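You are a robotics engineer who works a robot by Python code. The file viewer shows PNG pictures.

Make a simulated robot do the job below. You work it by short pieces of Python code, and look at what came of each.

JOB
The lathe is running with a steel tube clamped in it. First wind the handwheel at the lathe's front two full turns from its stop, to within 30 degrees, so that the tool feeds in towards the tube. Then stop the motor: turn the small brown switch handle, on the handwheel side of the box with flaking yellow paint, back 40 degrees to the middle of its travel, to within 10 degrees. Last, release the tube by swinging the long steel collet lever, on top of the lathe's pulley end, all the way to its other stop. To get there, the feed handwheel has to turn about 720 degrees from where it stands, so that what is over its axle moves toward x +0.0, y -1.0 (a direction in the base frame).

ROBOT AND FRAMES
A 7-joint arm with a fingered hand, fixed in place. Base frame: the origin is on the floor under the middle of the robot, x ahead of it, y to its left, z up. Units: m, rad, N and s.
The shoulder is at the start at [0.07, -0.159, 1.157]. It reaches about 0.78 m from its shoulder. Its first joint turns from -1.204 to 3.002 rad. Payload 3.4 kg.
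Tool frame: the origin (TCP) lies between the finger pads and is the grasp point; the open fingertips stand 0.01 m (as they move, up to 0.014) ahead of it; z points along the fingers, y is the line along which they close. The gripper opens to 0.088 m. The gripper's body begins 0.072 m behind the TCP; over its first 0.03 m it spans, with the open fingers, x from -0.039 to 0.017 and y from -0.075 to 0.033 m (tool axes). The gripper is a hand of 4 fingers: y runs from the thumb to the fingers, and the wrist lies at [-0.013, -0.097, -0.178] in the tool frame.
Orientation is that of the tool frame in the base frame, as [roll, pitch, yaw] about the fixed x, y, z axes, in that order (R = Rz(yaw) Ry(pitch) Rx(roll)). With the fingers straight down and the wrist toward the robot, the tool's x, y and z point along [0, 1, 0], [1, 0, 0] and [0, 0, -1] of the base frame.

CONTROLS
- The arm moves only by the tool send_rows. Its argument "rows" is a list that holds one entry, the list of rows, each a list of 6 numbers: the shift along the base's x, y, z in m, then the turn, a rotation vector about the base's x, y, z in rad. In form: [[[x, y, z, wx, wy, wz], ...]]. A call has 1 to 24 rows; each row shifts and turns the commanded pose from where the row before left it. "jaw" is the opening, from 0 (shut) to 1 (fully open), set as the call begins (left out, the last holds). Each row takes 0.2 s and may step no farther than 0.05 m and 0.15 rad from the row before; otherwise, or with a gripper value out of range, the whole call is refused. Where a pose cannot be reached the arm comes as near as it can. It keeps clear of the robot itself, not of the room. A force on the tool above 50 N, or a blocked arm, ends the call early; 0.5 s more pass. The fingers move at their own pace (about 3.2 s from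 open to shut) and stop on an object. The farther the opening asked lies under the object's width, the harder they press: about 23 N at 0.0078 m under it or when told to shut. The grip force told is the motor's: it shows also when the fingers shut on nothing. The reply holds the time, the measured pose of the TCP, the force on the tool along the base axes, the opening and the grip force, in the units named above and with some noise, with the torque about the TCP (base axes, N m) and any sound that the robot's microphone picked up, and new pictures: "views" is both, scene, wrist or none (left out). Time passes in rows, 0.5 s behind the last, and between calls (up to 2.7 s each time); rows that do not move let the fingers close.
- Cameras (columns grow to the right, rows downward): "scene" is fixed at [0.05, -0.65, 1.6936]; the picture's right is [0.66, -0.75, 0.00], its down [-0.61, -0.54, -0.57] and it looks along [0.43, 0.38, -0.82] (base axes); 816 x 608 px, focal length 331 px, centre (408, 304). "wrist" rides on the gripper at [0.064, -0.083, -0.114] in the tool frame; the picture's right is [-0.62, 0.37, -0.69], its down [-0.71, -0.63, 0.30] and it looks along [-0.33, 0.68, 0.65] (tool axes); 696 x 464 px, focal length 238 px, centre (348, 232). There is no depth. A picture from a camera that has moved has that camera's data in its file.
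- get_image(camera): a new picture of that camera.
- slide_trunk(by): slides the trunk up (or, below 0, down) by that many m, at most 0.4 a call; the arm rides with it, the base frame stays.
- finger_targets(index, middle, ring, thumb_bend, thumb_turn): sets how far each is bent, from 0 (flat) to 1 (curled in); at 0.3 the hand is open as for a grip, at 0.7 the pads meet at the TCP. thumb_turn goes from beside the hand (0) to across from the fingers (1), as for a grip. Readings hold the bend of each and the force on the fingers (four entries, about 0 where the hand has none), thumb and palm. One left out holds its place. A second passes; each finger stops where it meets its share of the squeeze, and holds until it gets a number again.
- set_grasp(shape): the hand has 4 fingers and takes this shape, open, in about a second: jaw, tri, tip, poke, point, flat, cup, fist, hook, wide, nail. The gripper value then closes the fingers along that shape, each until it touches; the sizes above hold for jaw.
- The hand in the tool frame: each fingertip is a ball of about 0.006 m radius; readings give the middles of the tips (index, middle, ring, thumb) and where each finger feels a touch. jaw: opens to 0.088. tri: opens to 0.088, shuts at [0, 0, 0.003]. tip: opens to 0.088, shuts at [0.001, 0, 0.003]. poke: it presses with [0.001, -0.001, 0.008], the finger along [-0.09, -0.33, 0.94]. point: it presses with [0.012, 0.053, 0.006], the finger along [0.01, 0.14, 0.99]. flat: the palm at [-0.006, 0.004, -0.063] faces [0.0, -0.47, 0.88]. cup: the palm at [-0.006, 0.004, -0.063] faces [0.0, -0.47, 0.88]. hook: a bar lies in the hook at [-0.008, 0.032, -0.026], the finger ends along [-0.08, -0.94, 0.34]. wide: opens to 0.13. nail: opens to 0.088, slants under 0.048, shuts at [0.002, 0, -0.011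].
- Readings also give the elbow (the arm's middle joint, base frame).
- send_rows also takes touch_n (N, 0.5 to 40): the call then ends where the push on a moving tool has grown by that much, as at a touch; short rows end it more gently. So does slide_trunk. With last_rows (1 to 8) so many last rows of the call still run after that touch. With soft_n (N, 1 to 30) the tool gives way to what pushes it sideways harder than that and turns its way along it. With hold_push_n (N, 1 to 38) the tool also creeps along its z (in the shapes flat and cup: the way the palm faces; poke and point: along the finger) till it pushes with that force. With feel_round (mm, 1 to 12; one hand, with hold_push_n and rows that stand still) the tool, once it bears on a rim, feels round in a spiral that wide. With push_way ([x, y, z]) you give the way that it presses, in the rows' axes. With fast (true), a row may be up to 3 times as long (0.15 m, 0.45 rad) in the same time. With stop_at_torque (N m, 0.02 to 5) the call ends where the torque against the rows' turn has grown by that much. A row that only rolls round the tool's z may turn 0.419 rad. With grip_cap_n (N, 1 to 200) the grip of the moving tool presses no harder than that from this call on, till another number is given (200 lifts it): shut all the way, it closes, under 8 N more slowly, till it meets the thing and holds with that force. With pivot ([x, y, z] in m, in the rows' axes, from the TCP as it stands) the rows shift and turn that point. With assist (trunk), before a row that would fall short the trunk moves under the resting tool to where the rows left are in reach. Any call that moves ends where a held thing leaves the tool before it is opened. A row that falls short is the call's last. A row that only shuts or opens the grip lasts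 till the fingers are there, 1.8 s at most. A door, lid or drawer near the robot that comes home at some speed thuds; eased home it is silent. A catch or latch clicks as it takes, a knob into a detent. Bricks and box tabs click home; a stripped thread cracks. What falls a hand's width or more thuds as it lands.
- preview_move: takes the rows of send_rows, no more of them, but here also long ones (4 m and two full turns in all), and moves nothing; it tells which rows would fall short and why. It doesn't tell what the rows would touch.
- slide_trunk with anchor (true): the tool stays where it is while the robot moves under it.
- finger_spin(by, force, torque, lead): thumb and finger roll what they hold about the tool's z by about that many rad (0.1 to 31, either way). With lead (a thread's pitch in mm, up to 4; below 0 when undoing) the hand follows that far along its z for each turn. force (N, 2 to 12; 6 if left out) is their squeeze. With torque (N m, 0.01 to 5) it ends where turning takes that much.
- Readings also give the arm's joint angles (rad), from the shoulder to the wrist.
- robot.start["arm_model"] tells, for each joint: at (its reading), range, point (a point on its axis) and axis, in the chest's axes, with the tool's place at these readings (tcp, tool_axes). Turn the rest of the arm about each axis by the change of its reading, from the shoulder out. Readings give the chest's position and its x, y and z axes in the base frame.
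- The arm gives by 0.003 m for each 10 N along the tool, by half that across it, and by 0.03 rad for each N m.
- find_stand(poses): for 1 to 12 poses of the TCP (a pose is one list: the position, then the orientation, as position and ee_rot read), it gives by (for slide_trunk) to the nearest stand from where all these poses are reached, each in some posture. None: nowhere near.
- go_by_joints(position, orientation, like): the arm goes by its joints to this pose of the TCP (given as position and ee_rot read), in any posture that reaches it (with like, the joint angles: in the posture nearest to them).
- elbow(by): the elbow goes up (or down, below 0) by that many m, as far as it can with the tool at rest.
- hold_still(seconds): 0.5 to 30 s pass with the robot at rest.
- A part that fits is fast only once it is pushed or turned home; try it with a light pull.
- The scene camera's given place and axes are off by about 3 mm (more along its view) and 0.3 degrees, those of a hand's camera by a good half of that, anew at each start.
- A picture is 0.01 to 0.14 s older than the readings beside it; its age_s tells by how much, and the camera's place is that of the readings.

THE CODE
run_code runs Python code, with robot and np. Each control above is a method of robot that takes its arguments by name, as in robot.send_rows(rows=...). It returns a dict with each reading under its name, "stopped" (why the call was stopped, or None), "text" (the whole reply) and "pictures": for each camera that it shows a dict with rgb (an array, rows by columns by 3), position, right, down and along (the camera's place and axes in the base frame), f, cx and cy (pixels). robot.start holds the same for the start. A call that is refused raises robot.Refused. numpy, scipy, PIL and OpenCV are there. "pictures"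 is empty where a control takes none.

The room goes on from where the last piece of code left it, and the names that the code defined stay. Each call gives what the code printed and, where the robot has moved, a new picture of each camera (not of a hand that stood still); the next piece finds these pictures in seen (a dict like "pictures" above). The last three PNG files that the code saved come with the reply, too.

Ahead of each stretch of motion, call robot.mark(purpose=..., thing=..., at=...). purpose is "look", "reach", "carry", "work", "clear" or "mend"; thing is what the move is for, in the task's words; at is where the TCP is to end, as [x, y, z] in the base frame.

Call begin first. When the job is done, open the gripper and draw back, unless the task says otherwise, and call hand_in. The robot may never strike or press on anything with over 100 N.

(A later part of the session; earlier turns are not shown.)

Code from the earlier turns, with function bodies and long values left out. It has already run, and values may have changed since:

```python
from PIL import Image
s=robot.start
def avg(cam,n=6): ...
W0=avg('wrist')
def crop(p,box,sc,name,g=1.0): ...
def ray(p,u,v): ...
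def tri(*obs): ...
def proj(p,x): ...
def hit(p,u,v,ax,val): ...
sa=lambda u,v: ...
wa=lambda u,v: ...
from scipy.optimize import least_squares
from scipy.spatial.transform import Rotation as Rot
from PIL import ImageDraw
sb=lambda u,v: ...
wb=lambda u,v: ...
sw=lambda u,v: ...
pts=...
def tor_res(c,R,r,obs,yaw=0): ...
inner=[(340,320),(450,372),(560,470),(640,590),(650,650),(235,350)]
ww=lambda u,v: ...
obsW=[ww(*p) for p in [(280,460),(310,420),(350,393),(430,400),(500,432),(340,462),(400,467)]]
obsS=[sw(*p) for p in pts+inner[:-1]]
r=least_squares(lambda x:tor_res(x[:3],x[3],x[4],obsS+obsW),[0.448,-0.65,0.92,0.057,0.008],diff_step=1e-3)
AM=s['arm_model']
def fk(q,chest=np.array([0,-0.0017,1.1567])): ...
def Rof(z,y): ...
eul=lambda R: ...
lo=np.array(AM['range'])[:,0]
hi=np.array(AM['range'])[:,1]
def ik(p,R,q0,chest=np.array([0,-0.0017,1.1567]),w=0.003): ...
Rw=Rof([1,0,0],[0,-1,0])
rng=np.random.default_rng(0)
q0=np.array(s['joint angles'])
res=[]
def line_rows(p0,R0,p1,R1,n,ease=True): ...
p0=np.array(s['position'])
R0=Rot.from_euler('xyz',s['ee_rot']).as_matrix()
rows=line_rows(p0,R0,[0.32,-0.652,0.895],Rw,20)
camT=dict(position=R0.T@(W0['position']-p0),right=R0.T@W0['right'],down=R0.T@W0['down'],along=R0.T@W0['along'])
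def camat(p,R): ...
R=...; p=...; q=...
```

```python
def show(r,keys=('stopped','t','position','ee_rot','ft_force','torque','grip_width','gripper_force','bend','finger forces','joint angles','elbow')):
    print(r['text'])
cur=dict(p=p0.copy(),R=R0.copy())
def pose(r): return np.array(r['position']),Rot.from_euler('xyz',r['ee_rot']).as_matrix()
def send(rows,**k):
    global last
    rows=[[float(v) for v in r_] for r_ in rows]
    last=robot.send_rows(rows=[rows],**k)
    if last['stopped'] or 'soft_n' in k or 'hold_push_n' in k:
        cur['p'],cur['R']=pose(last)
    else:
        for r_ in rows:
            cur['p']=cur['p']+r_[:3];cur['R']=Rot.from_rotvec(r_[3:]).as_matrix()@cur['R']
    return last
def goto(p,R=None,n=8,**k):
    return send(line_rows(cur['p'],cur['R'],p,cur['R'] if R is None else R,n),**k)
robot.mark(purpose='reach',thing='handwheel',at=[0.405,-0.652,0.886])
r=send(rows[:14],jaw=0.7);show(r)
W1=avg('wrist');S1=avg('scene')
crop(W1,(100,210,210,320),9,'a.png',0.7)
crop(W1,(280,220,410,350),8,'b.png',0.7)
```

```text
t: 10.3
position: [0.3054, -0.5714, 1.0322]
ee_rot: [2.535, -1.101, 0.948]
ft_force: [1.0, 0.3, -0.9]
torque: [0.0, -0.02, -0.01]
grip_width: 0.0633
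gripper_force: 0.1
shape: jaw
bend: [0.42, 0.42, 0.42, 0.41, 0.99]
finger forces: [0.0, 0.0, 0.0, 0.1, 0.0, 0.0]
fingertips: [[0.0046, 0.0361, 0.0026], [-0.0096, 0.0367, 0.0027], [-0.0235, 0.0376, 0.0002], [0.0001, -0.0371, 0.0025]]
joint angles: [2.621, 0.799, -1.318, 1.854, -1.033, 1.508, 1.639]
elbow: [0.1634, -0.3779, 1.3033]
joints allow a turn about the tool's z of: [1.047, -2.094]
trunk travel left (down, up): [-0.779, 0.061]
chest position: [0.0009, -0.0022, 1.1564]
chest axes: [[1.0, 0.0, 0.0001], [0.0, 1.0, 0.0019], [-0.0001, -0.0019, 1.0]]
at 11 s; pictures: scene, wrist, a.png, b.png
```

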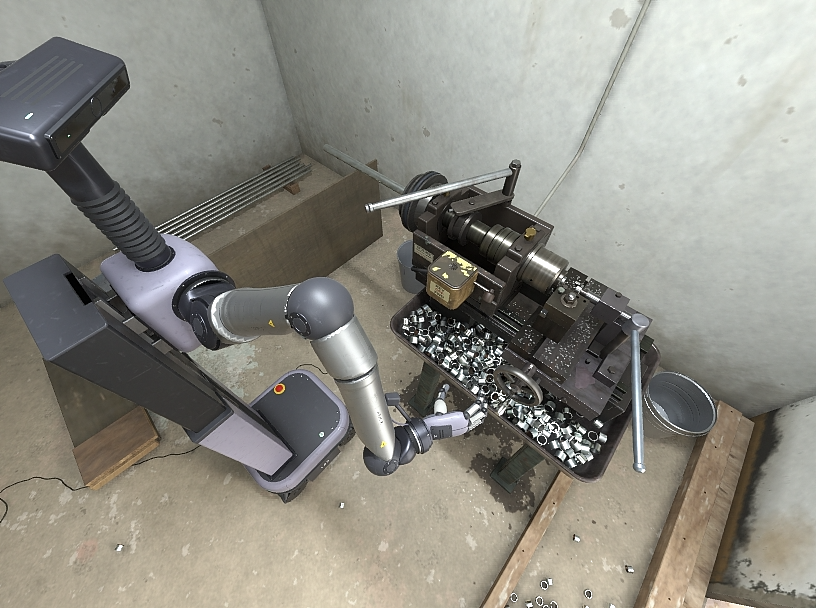

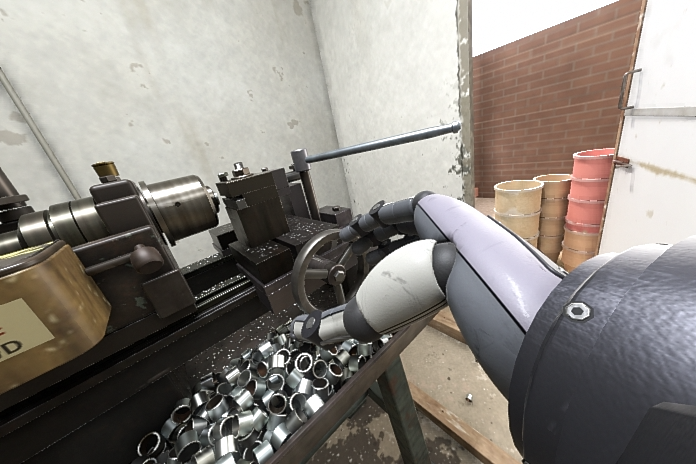

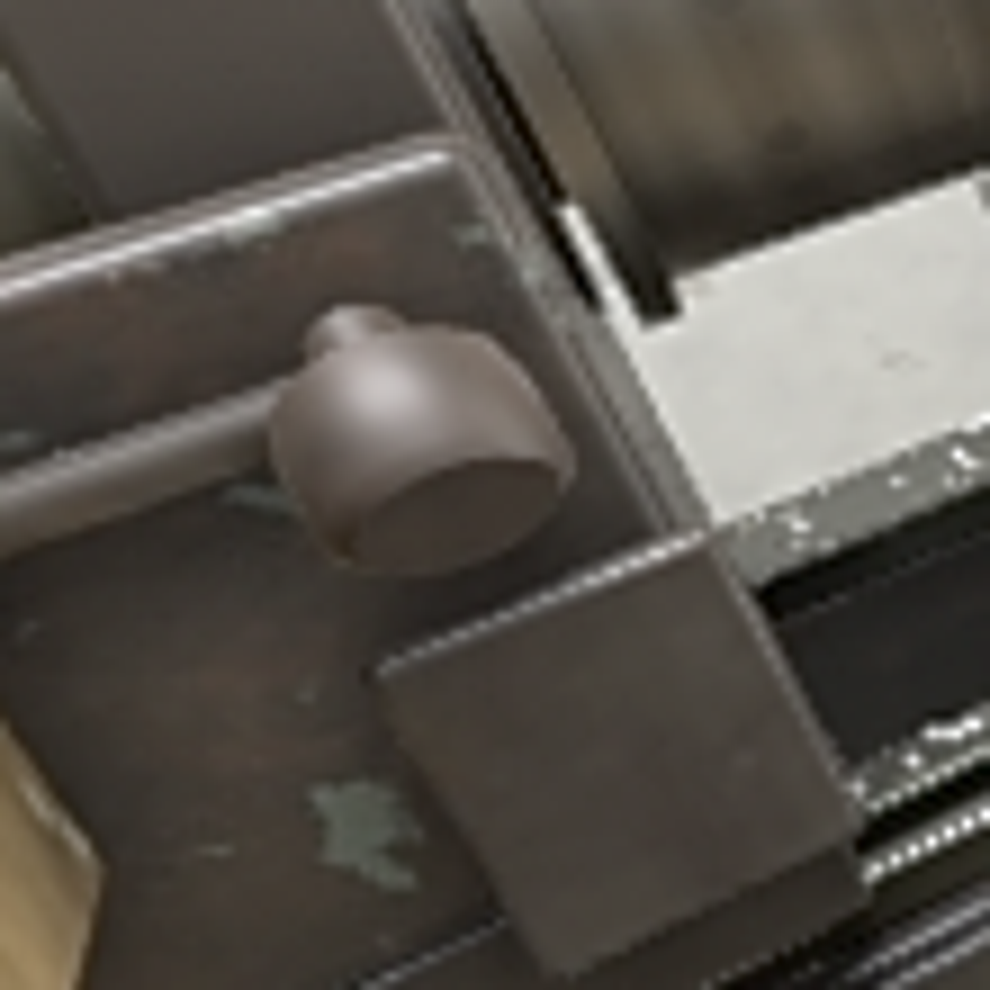

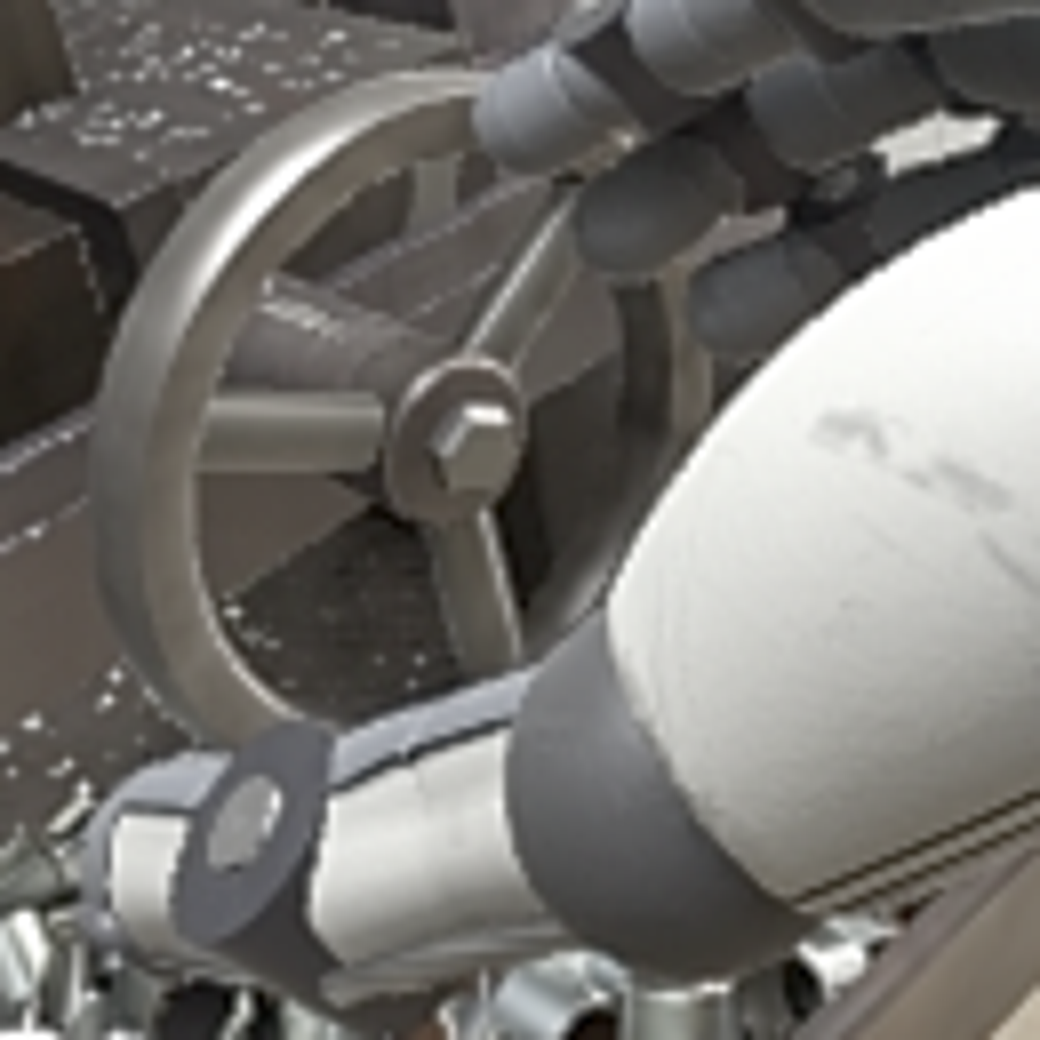

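```python
w1=lambda u,v:(W1,280+u/8,220+v/8)
w1s=lambda u,v:(W1,100+u/9,210+v/9)
obsW1=[w1(*p) for p in [(440,68),(330,98),(230,172),(150,280),(100,400),(92,520),(125,650),(190,735),(420,160),(320,220),(240,320),(197,450),(205,600),(270,712),(618,330),(615,430),(710,380),(560,600)]]
r=least_squares(lambda x:tor_res(x[:3],x[3],x[4],obsS+obsW+obsW1),[0.44,-0.65,0.94,0.057,0.008],diff_step=1e-3)
print(r.x.round(4),r.fun.round(4))
r2=least_squares(lambda x:tor_res(x[:3],x[3],x[4],obsS+obsW+obsW1,x[5]-1),[0.44,-0.65,0.94,0.057,0.008,1],diff_step=1e-3)
print(r2.x.round(4))
print('hub face',tri(w1(455,438),sw(420,520)))
print('edge c',tri(sb(825,472),wb(815,600),w1s(450,155)))
print('knob',tri(sb(682,578),wb(622,662),w1s(420,445)))
print('nub',tri(sb(717,507),wb(682,597),w1s(355,345)))
print(cur['p'],pose(last)[0],W1['position'])
def overlay(p,box,sc,name,curves,g=0.8):
    a=(255*(p['rgb']/255.)**g).astype(np.uint8)
    im=Image.fromarray(a).crop(box);im=im.resize((im.width*sc,im.height*sc),Image.BICUBIC);d=ImageDraw.Draw(im)
    for c in curves:
        uv=(proj(p,np.atleast_2d(c))-box[:2])*sc
        if len(uv)==1:
            u,v=uv[0];d.ellipse((u-3,v-3,u+3,v+3),fill=(255,0,0))
        else:d.line([tuple(x) for x in uv],fill=(255,0,0),width=1)
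    im.save(name)
th=np.linspace(0,2*np.pi,60)
circ=lambda c,R:np.array(c)+R*np.c_[0*th,np.cos(th),np.sin(th)]
C=r.x[:3];RR=r.x[3]
cv=[circ(C,RR),[C+[0.07,0,0],C-[0.02,0,0]],[C+[0,0,-RR],C+[-0.06,0,-RR]],circ(C+[-0.06,0,-RR],0.008)]
overlay(S1,(480,345,560,425),12,'a.png',cv)
overlay(W1,(280,220,410,350),8,'b.png',cv)
```

```text
[ 0.4341 -0.6479  0.9484  0.0555  0.0075] [-0.0028 -0.0051 -0.0012 -0.0004  0.      0.0001  0.0016  0.002   0.0017  0.0007  0.003   0.0004 -0.0004 -0.0005  0.0013  0.0025 -0.0014 -0.0006 -0.0021  0.0012  0.0011
 -0.0008  0.0005  0.0013 -0.0003  0.0005  0.0007  0.0008  0.0013  0.0007 -0.     -0.0008 -0.0007 -0.0008 -0.0011 -0.0008 -0.0013 -0.0043  0.0039  0.0033 -0.0018 -0.0011]
[ 0.4341 -0.6479  0.9483  0.0556  0.0075  1.0029]
hub face (array([ 0.4271, -0.6486,  0.9492]), [0.0025, 0.0025])
edge c (array([ 0.5695, -0.4906,  1.06  ]), [0.0039, 0.0017, 0.0032])
knob (array([ 0.5437, -0.4741,  1.0292]), [0.0042, 0.0018, 0.003])
nub (array([ 0.5579, -0.4721,  1.0417]), [0.0038, 0.0016, 0.0029])
[ 0.305  -0.5749  1.0316] [ 0.3054 -0.5714  1.0322] [ 0.1897 -0.5036  1.1109]
at 11 s; pictures: a.png, b.png
```

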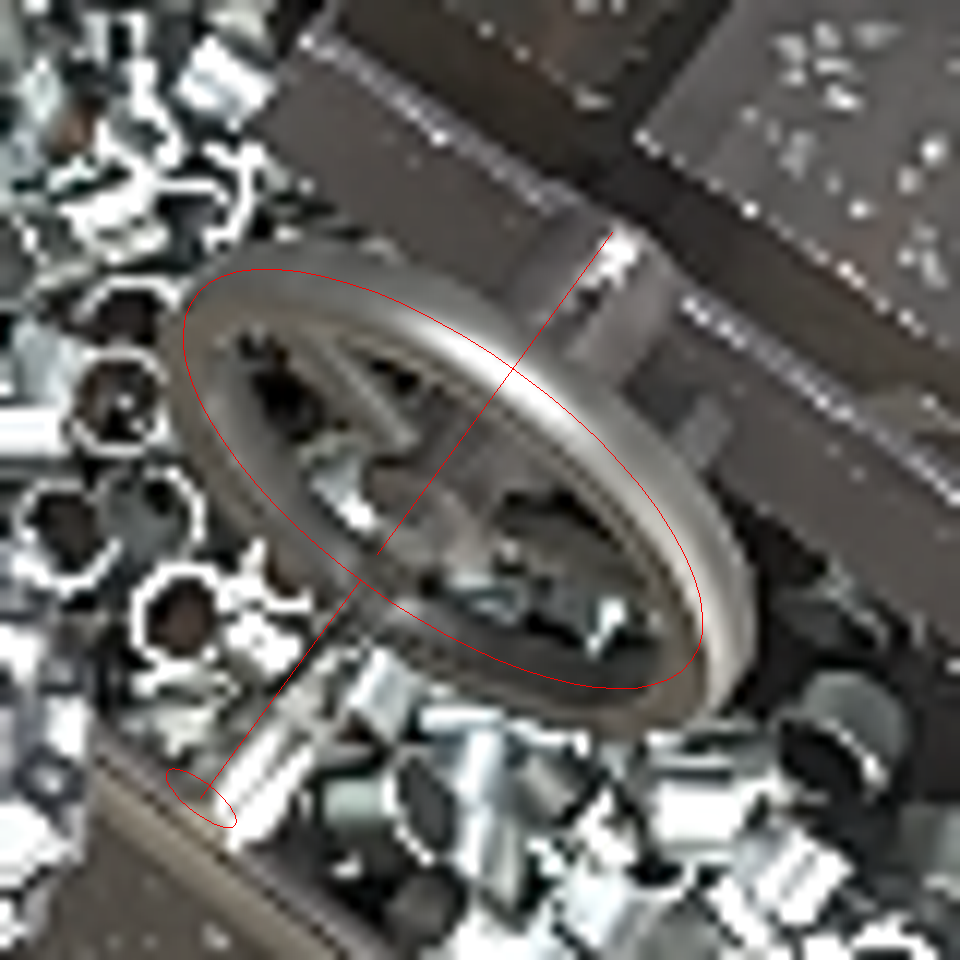

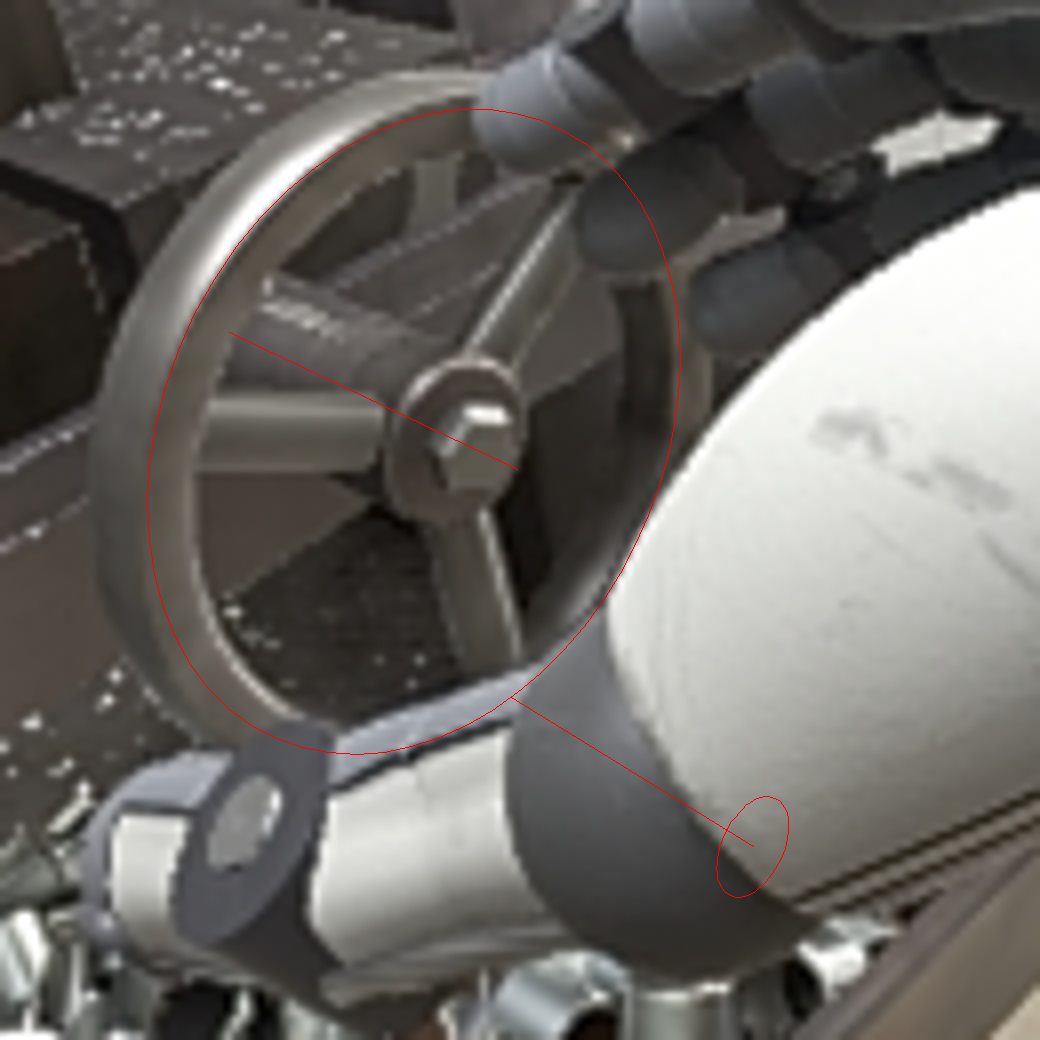

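```python
cur['p'],cur['R']=pose(last)
r=goto([0.340,-0.648,0.893],Rw,n=9);show(r)
W2=avg('wrist');S2=avg('scene')
overlay(W2,(160,150,400,370),5,'b.png',cv)
```

```text
t: 15.9
position: [0.3375, -0.6491, 0.8924]
ee_rot: [1.198, -1.565, 1.947]
ft_force: [-0.1, 0.6, 0.0]
torque: [-0.02, 0.03, 0.06]
grip_width: 0.0633
gripper_force: 0.1
shape: jaw
bend: [0.42, 0.42, 0.42, 0.41, 0.99]
finger forces: [0.0, 0.1, 0.1, 0.0, 0.1, 0.0]
fingertips: [[0.0046, 0.0361, 0.0026], [-0.0096, 0.0367, 0.0027], [-0.0235, 0.0376, 0.0002], [0.0001, -0.0371, 0.0025]]
joint angles: [2.651, 1.522, -0.81, 1.312, -0.951, 1.18, 1.644]
elbow: [0.0829, -0.4391, 1.1411]
joints allow a turn about the tool's z of: [0.873, -0.698]
trunk travel left (down, up): [-0.779, 0.061]
chest position: [0.0008, -0.0025, 1.1564]
chest axes: [[1.0, 0.0, 0.0003], [0.0, 1.0, 0.0022], [-0.0003, -0.0022, 1.0]]
at 17 s; pictures: scene, wrist, b.png
```

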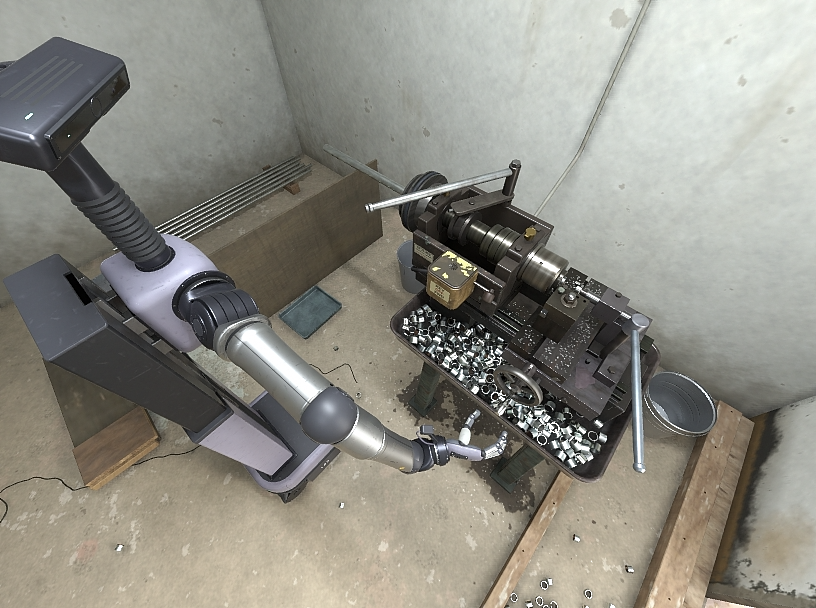

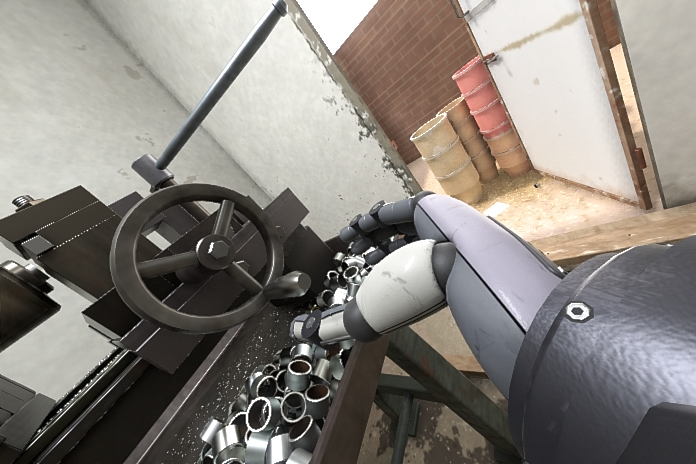

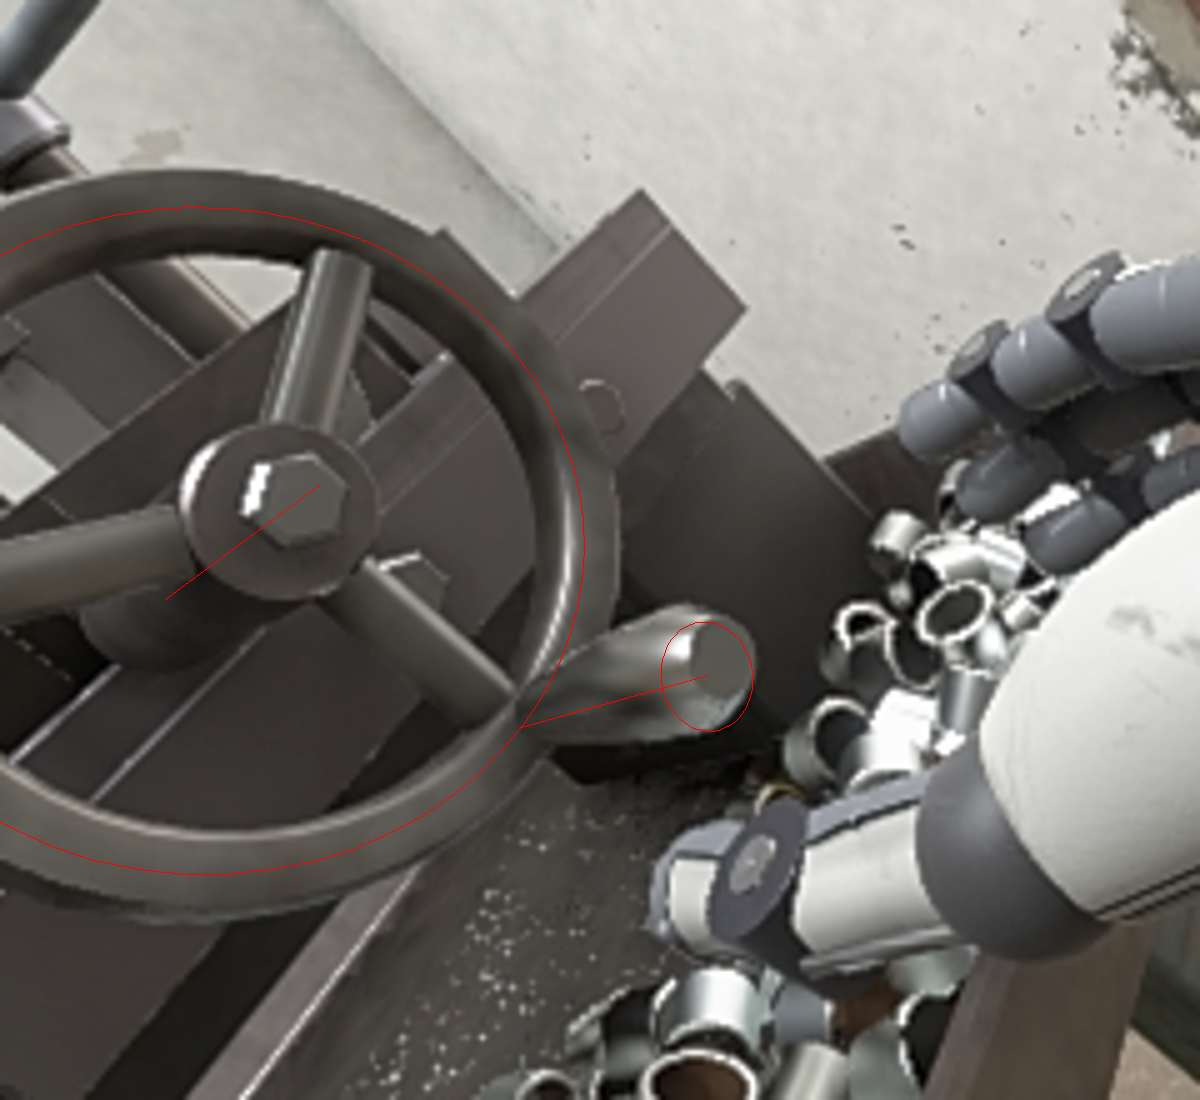

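```python
w2=lambda u,v:(W2,160+u/5,150+v/5)
print('bolt face',tri(w1(484,457),w2(305,497)))
print('hub face',tri(w1(462,440),w2(286,510)),tri(w1(462,440),w2(286,510),sw(420,520)))
print('tip',tri(w2(721,664),sw(225,815)))
for x in (0.368,0.372,0.376,0.38):print(hit(*w2(721,664),0,x))
print('root',hit(*w2(545,712),0,0.427), 'spoke',hit(*w2(480,695),0,0.434),hit(*w2(345,580),0,0.434))
print('spoke2',hit(*w2(340,260),0,0.434),hit(*w2(298,420),0,0.434),'spoke3',hit(*w2(0,580),0,0.434),hit(*w2(170,545),0,0.434))
# rectified view of wheel plane
import cv2
def rect(p,x,c=C,h=0.08,n=800,name='a.png',g=0.6):
    a=np.linspace(h,-h,n);Y,Z=np.meshgrid(c[1]+a,c[2]+a)
    uv=proj(p,np.c_[np.full(Y.size,x),Y.ravel(),Z.ravel()]).reshape(n,n,2).astype(np.float32)-0.5
    im=cv2.remap((255*(p['rgb']/255.)**g).astype(np.uint8),uv[...,0],uv[...,1],cv2.INTER_CUBIC)
    cv2.line(im,(n//2,0),(n//2,n),(255,0,0));cv2.line(im,(0,n//2),(n,n//2),(255,0,0))
    for R_ in (0.05,0.0555,0.061):cv2.circle(im,(n//2,n//2),int(R_/h*n/2),(255,0,0))
    Image.fromarray(im).save(name)
rect(W2,0.434);rect(W1,0.434,name='b.png')
crop(W2,(240,250,330,320),12,'c.png',0.6)
```

```text
bolt face (array([ 0.4224, -0.648 ,  0.9481]), [0.0005, 0.0005])
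hub face (array([ 0.4294, -0.648 ,  0.9485]), [0.0003, 0.0003]) (array([ 0.4273, -0.6484,  0.9485]), [0.0014, 0.0014, 0.0025])
tip (array([ 0.3757, -0.6526,  0.8911]), [0.0009, 0.0009])
[ 0.368  -0.6473  0.8948]
[ 0.372  -0.6495  0.8931]
[ 0.376  -0.6518  0.8914]
[ 0.38   -0.6541  0.8897]
root [ 0.427  -0.6499  0.8933] spoke [ 0.434  -0.6474  0.9026] [ 0.434  -0.6472  0.9334]
spoke2 [ 0.434  -0.6905  0.9742] [ 0.434  -0.6626  0.9578] spoke3 [ 0.434  -0.6156  0.9675] [ 0.434  -0.6337  0.9561]
at 17 s; pictures: a.png, b.png, c.png
```

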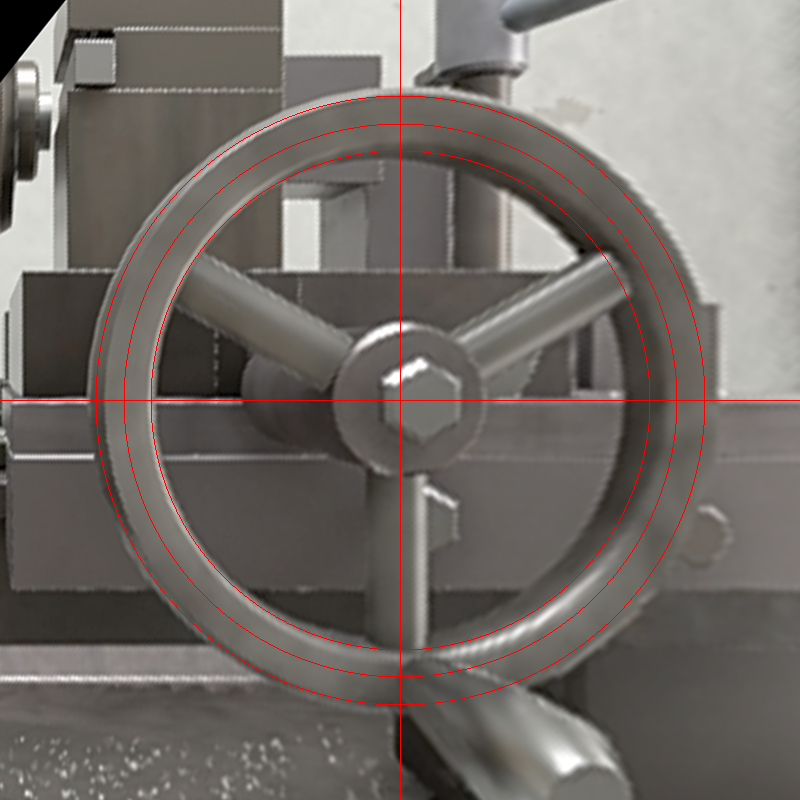

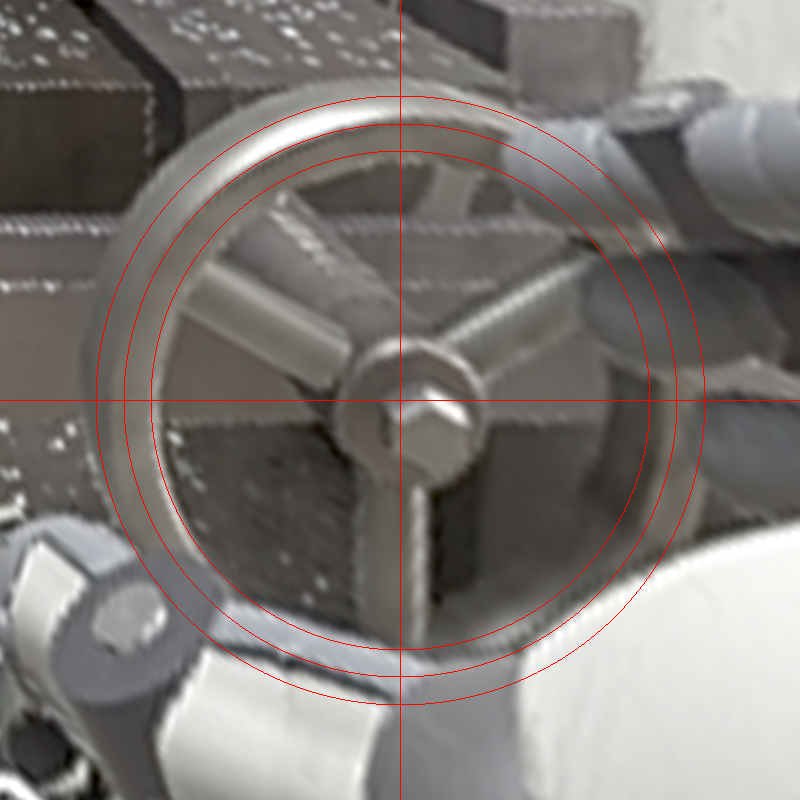

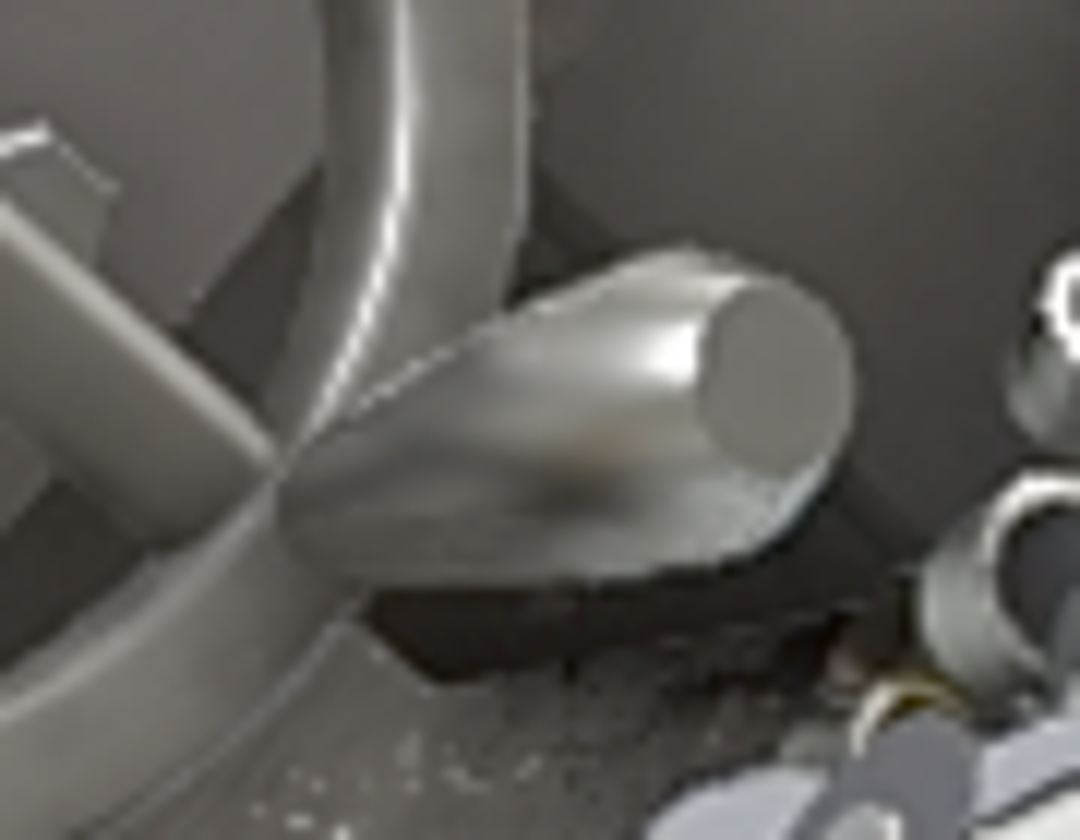

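```python
C=np.array([0.434,-0.648,0.9485]);RC=0.055
cur['p'],cur['R']=pose(last)
r=goto([0.394,-0.6482,0.8952],Rw,n=7,jaw=0.42);show(r)
W3=avg('wrist',3)
overlay(W3,(240,190,440,350),6,'b.png',[[C+[0,0,-RC],C+[-0.064,0,-RC]],pose(r)[0]],0.6)
```

```text
t: 21.1
position: [0.3942, -0.6476, 0.8954]
ee_rot: [-2.867, -1.565, -0.271]
ft_force: [1.0, -0.2, 0.1]
torque: [-0.02, -0.02, 0.02]
grip_width: 0.0373
gripper_force: 0.0
shape: jaw
bend: [0.54, 0.54, 0.53, 0.52, 1.0]
finger forces: [0.0, 0.0, 0.1, 0.0, 0.0, 0.1]
fingertips: [[0.005, 0.0242, 0.0031], [-0.0091, 0.0247, 0.0028], [-0.0236, 0.0245, 0.0004], [0.0002, -0.0253, 0.0017]]
joint angles: [2.773, 1.62, -0.658, 1.244, -1.028, 0.969, 1.497]
elbow: [0.0799, -0.4377, 1.1186]
joints allow a turn about the tool's z of: [0.873, -0.524]
trunk travel left (down, up): [-0.779, 0.061]
chest position: [0.0009, -0.0024, 1.1564]
chest axes: [[1.0, 0.0, 0.0001], [0.0, 1.0, 0.0022], [-0.0001, -0.0022, 1.0]]
at 21 s; pictures: scene, wrist, b.png
```

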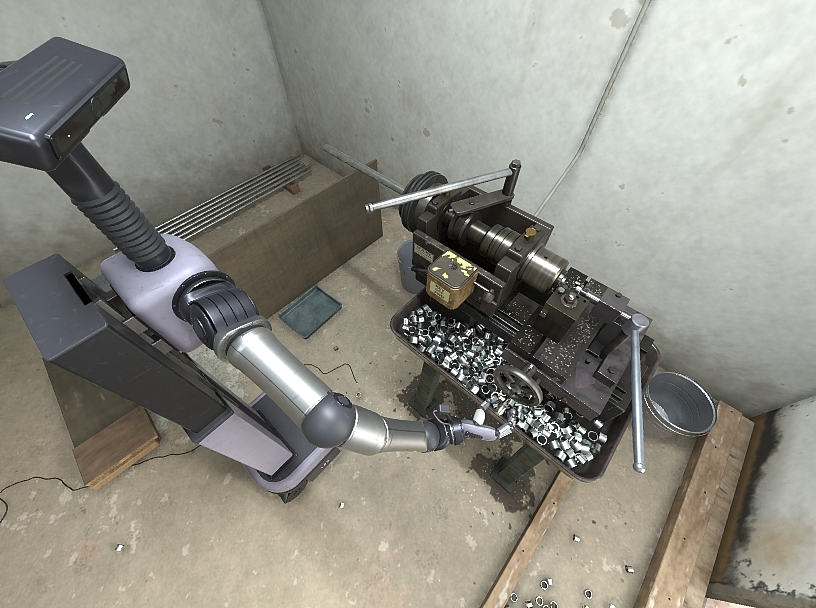

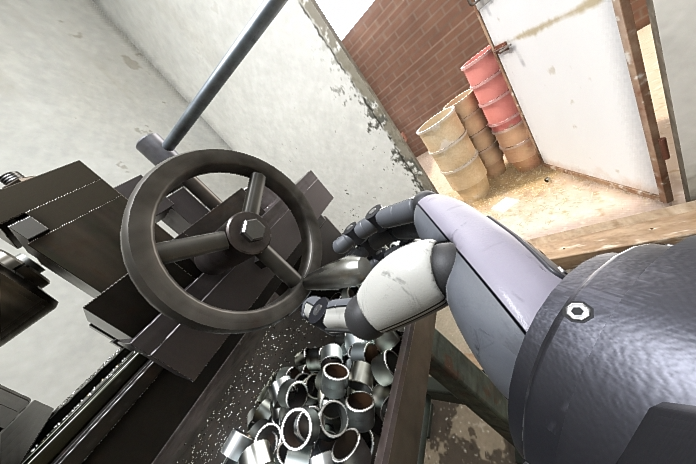

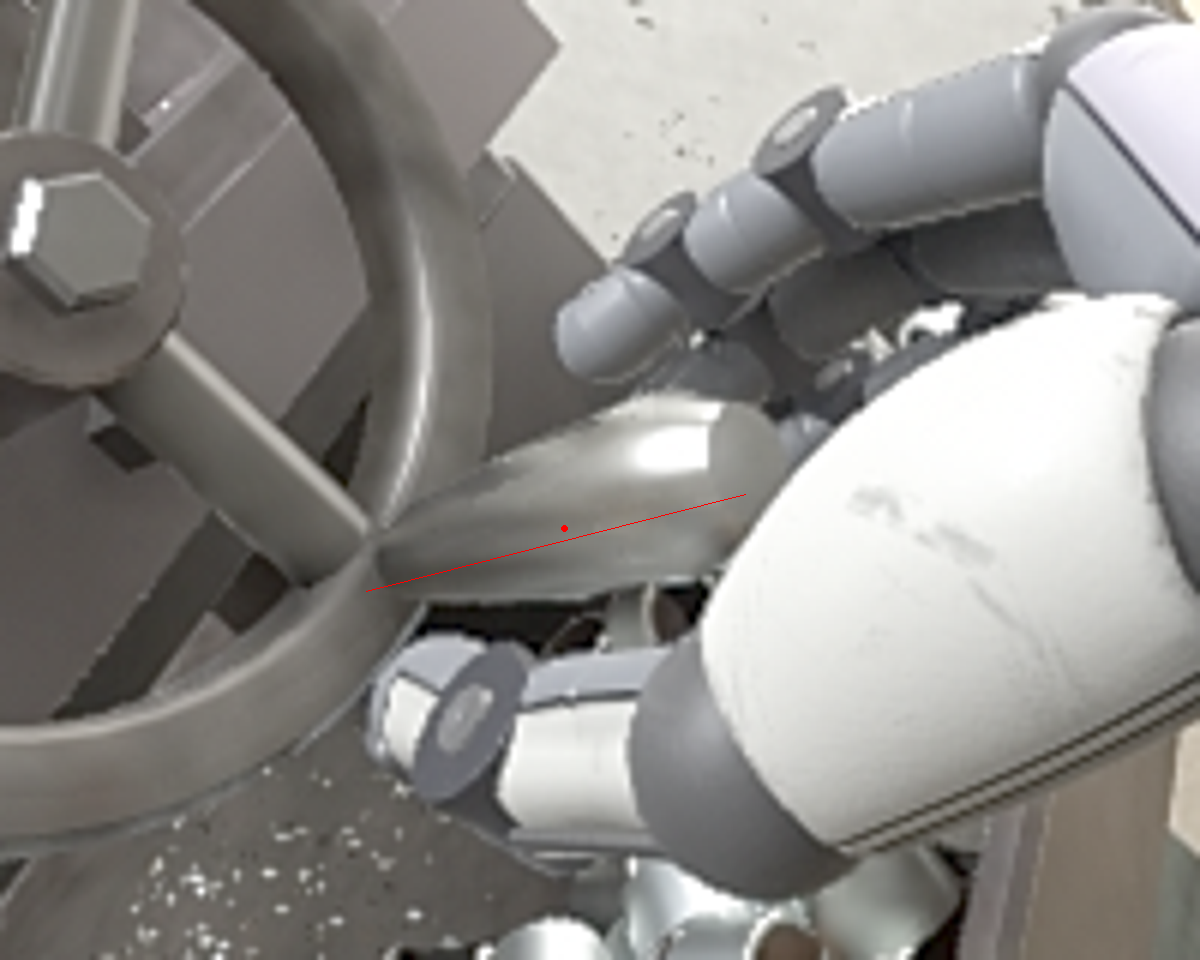

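```python
w3=lambda u,v:(W3,240+u/6,190+v/6)
print('bolt',tri(w1(484,457),w2(305,497),w3(93,237)),tri(w2(305,497),w3(93,237)))
print('tip',tri(w2(721,664),w3(750,460)),tri(w2(721,664),w3(750,460),sw(225,815)))
for x in (0.368,0.370,0.372,0.376):print(hit(*w2(721,664),0,x),hit(*w3(750,460),0,x))
for W,r_ in ((W3,last),):
    p,R=pose(r_);print(R.T@(W['position']-p),camT['position'])
rect(W3,0.434)
```

```text
bolt (array([ 0.4216, -0.6483,  0.9482]), [0.0012, 0.0001, 0.0013]) (array([ 0.4124, -0.6444,  0.9488]), [0.0002, 0.0002])
tip (array([ 0.3661, -0.647 ,  0.8965]), [0.0012, 0.0012]) (array([ 0.3743, -0.653 ,  0.8921]), [0.0019, 0.0019, 0.0005])
[ 0.368  -0.6473  0.8948] [ 0.368  -0.6496  0.896 ]
[ 0.37   -0.6484  0.8939] [ 0.37   -0.6515  0.8946]
[ 0.372  -0.6495  0.8931] [ 0.372  -0.6534  0.8931]
[ 0.376  -0.6518  0.8914] [ 0.376  -0.6572  0.8902]
[ 0.0642 -0.0817 -0.114 ] [ 0.0656 -0.0833 -0.1148]
at 21 s; pictures: a.png
```

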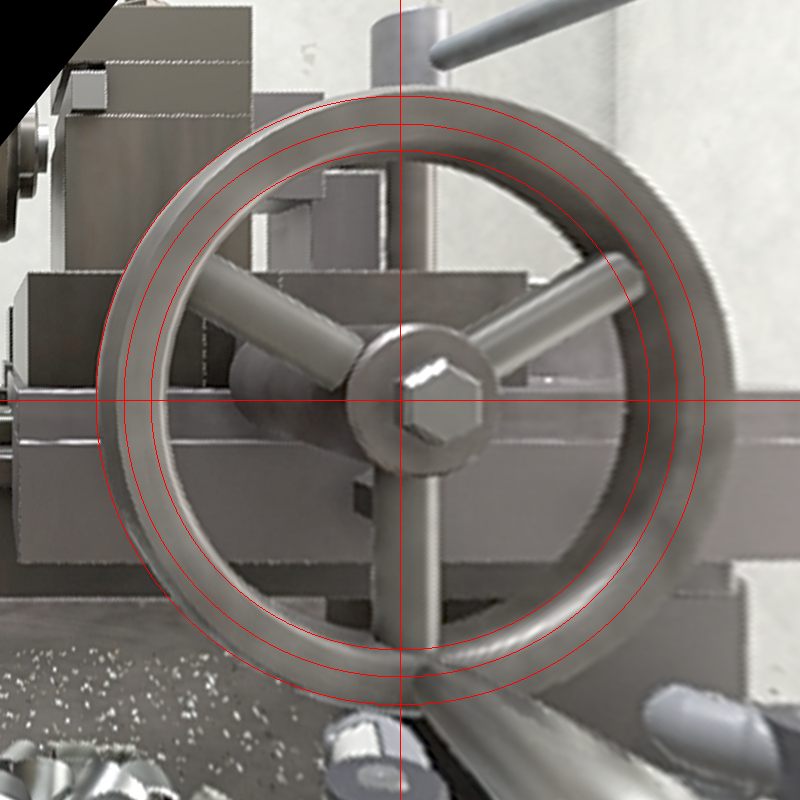

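```python
r=send([[0]*6]*3,jaw=0.0,grip_cap_n=10);show(r)
def arc(a0,a1,step,ramp0=True,ramp1=True):
    n=int(np.ceil(abs(a1-a0)/step))+(ramp0+ramp1)//2
    v=np.ones(n)
    if ramp0:v[0]=0.5
    if ramp1:v[-1]=0.5
    a=np.radians(a0+(a1-a0)*np.r_[0,np.cumsum(v)]/v.sum())
    P=np.c_[0*a,RC*np.sin(a),-RC*np.cos(a)]
    return [list(np.r_[d,0,0,0]) for d in np.diff(P,axis=0)]
print(robot.preview_move(rows=[arc(0,360,16)])['text'])
W4=avg('wrist',3);crop(W4,(240,190,440,350),6,'b.png',0.6)
```

```text
t: 26.1
position: [0.3946, -0.6476, 0.8957]
ee_rot: [3.054, -1.567, 0.092]
ft_force: [1.2, -1.0, 0.7]
mean force: [0.01, -0.12, 0.0]
torque: [0.0, 0.01, -0.01]
grip_width: 0.0113
gripper_force: 10.5
shape: jaw
bend: [0.66, 0.67, 0.7, 0.64, 1.0]
finger forces: [5.8, 2.8, 0.0, 0.1, 8.3, 0.0]
fingertips: [[0.0045, 0.011, 0.0028], [-0.0098, 0.0101, 0.0035], [-0.0231, 0.0066, 0.0002], [0.0002, -0.0108, 0.0026]]
touch: [[0.0024, 0.0079, 0.0026], [-0.0074, 0.0073, 0.0025], -, [0.0006, -0.007, 0.0017]]
joint angles: [2.775, 1.62, -0.658, 1.244, -1.028, 0.967, 1.497]
elbow: [0.0799, -0.4377, 1.1186]
joints allow a turn about the tool's z of: [0.873, -0.524]
trunk travel left (down, up): [-0.779, 0.061]
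chest position: [0.001, -0.0023, 1.1565]
chest axes: [[1.0, 0.0001, 0.0001], [-0.0001, 1.0, 0.0021], [-0.0001, -0.0021, 1.0]]
every row is in reach
fingertips at the last pose, as now bent (base frame): [[0.399, -0.658, 0.901], [0.399, -0.657, 0.886], [0.396, -0.653, 0.873], [0.398, -0.636, 0.896]]
at 26 s; pictures: scene, wrist, b.png
```

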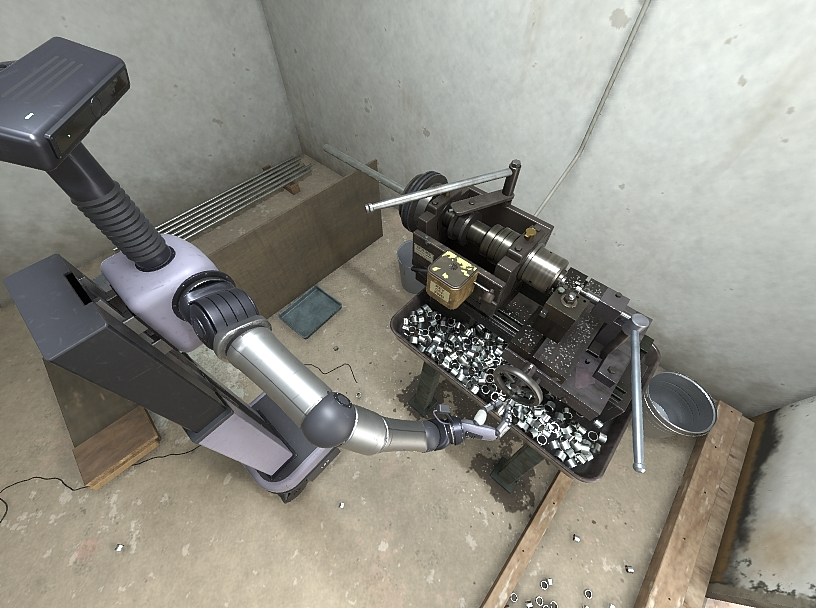

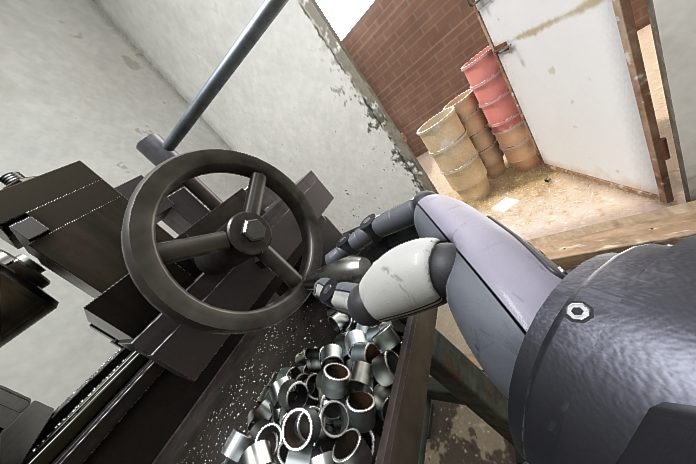

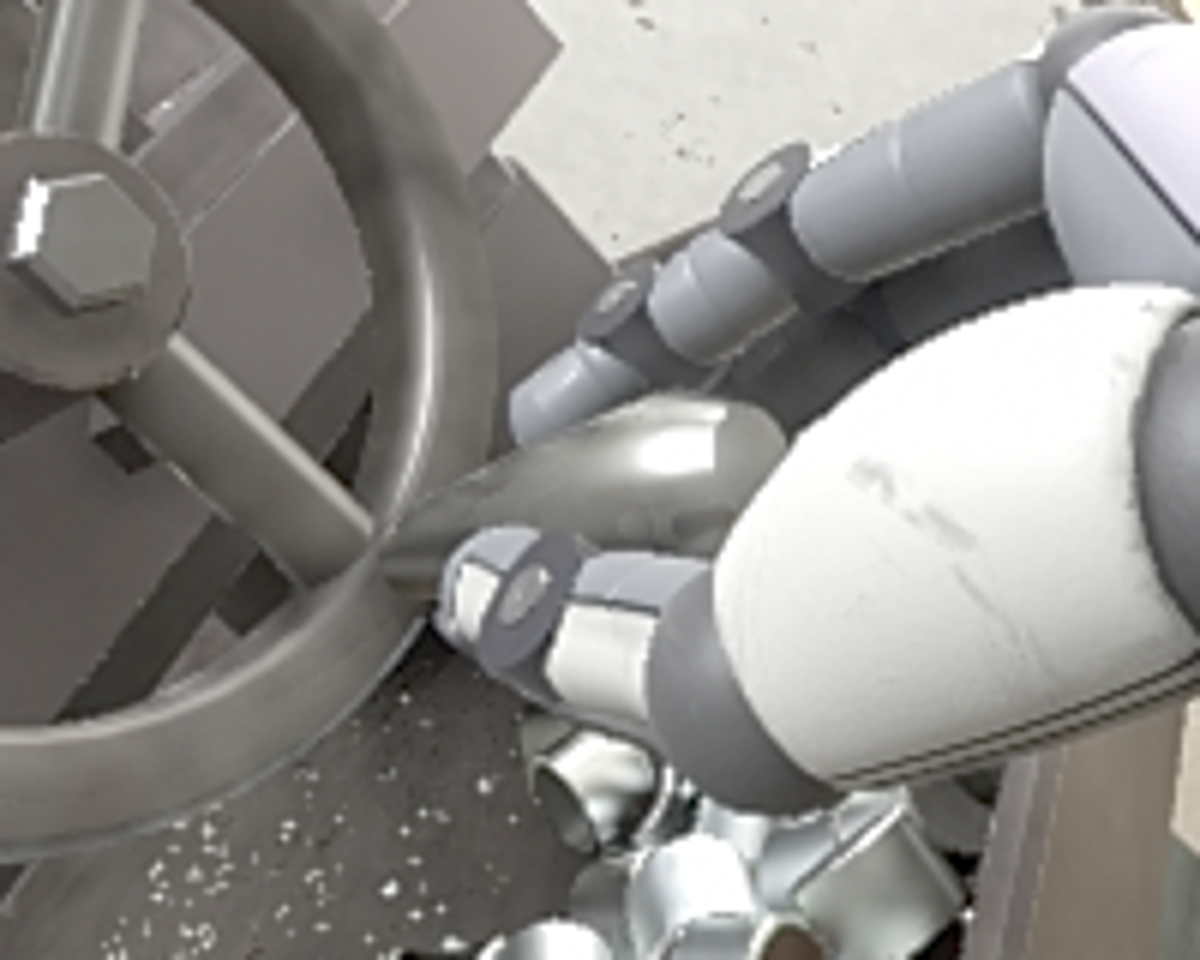

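```python
G0=pose(last)[0].copy()
robot.mark(purpose='work',thing='handwheel',at=[float(v) for v in G0])
r=send(arc(0,60,10));show(r)
W4=avg('wrist',3);crop(W4,(240,190,440,350),6,'b.png',0.6);rect(W4,0.434)
```

```text
t: 28.3
position: [0.3965, -0.6027, 0.9217]
ee_rot: [-2.408, -1.568, -0.736]
ft_force: [2.2, -4.0, -0.3]
torque: [-0.02, 0.04, 0.0]
grip_width: 0.0103
gripper_force: 9.7
shape: jaw
bend: [0.71, 0.62, 0.7, 0.66, 1.0]
finger forces: [0.3, 8.3, 0.1, 0.1, 4.5, 0.1]
fingertips: [[0.0048, 0.0048, 0.0017], [-0.0093, 0.0133, 0.0034], [-0.0231, 0.0066, 0.0002], [-0.0004, -0.0068, 0.0011]]
touch: [-, [-0.0084, 0.0095, 0.0041], -, [-0.0024, -0.0045, 0.001]]
joint angles: [2.576, 1.367, -0.648, 1.562, -0.761, 1.197, 1.449]
elbow: [0.1102, -0.437, 1.1804]
joints allow a turn about the tool's z of: [1.047, -1.222]
trunk travel left (down, up): [-0.779, 0.061]
chest position: [-0.0012, -0.0038, 1.1558]
chest axes: [[1.0, 0.0, -0.0004], [0.0, 1.0, 0.0033], [0.0004, -0.0033, 1.0]]
at 28 s; pictures: scene, wrist, b.png, a.png
```

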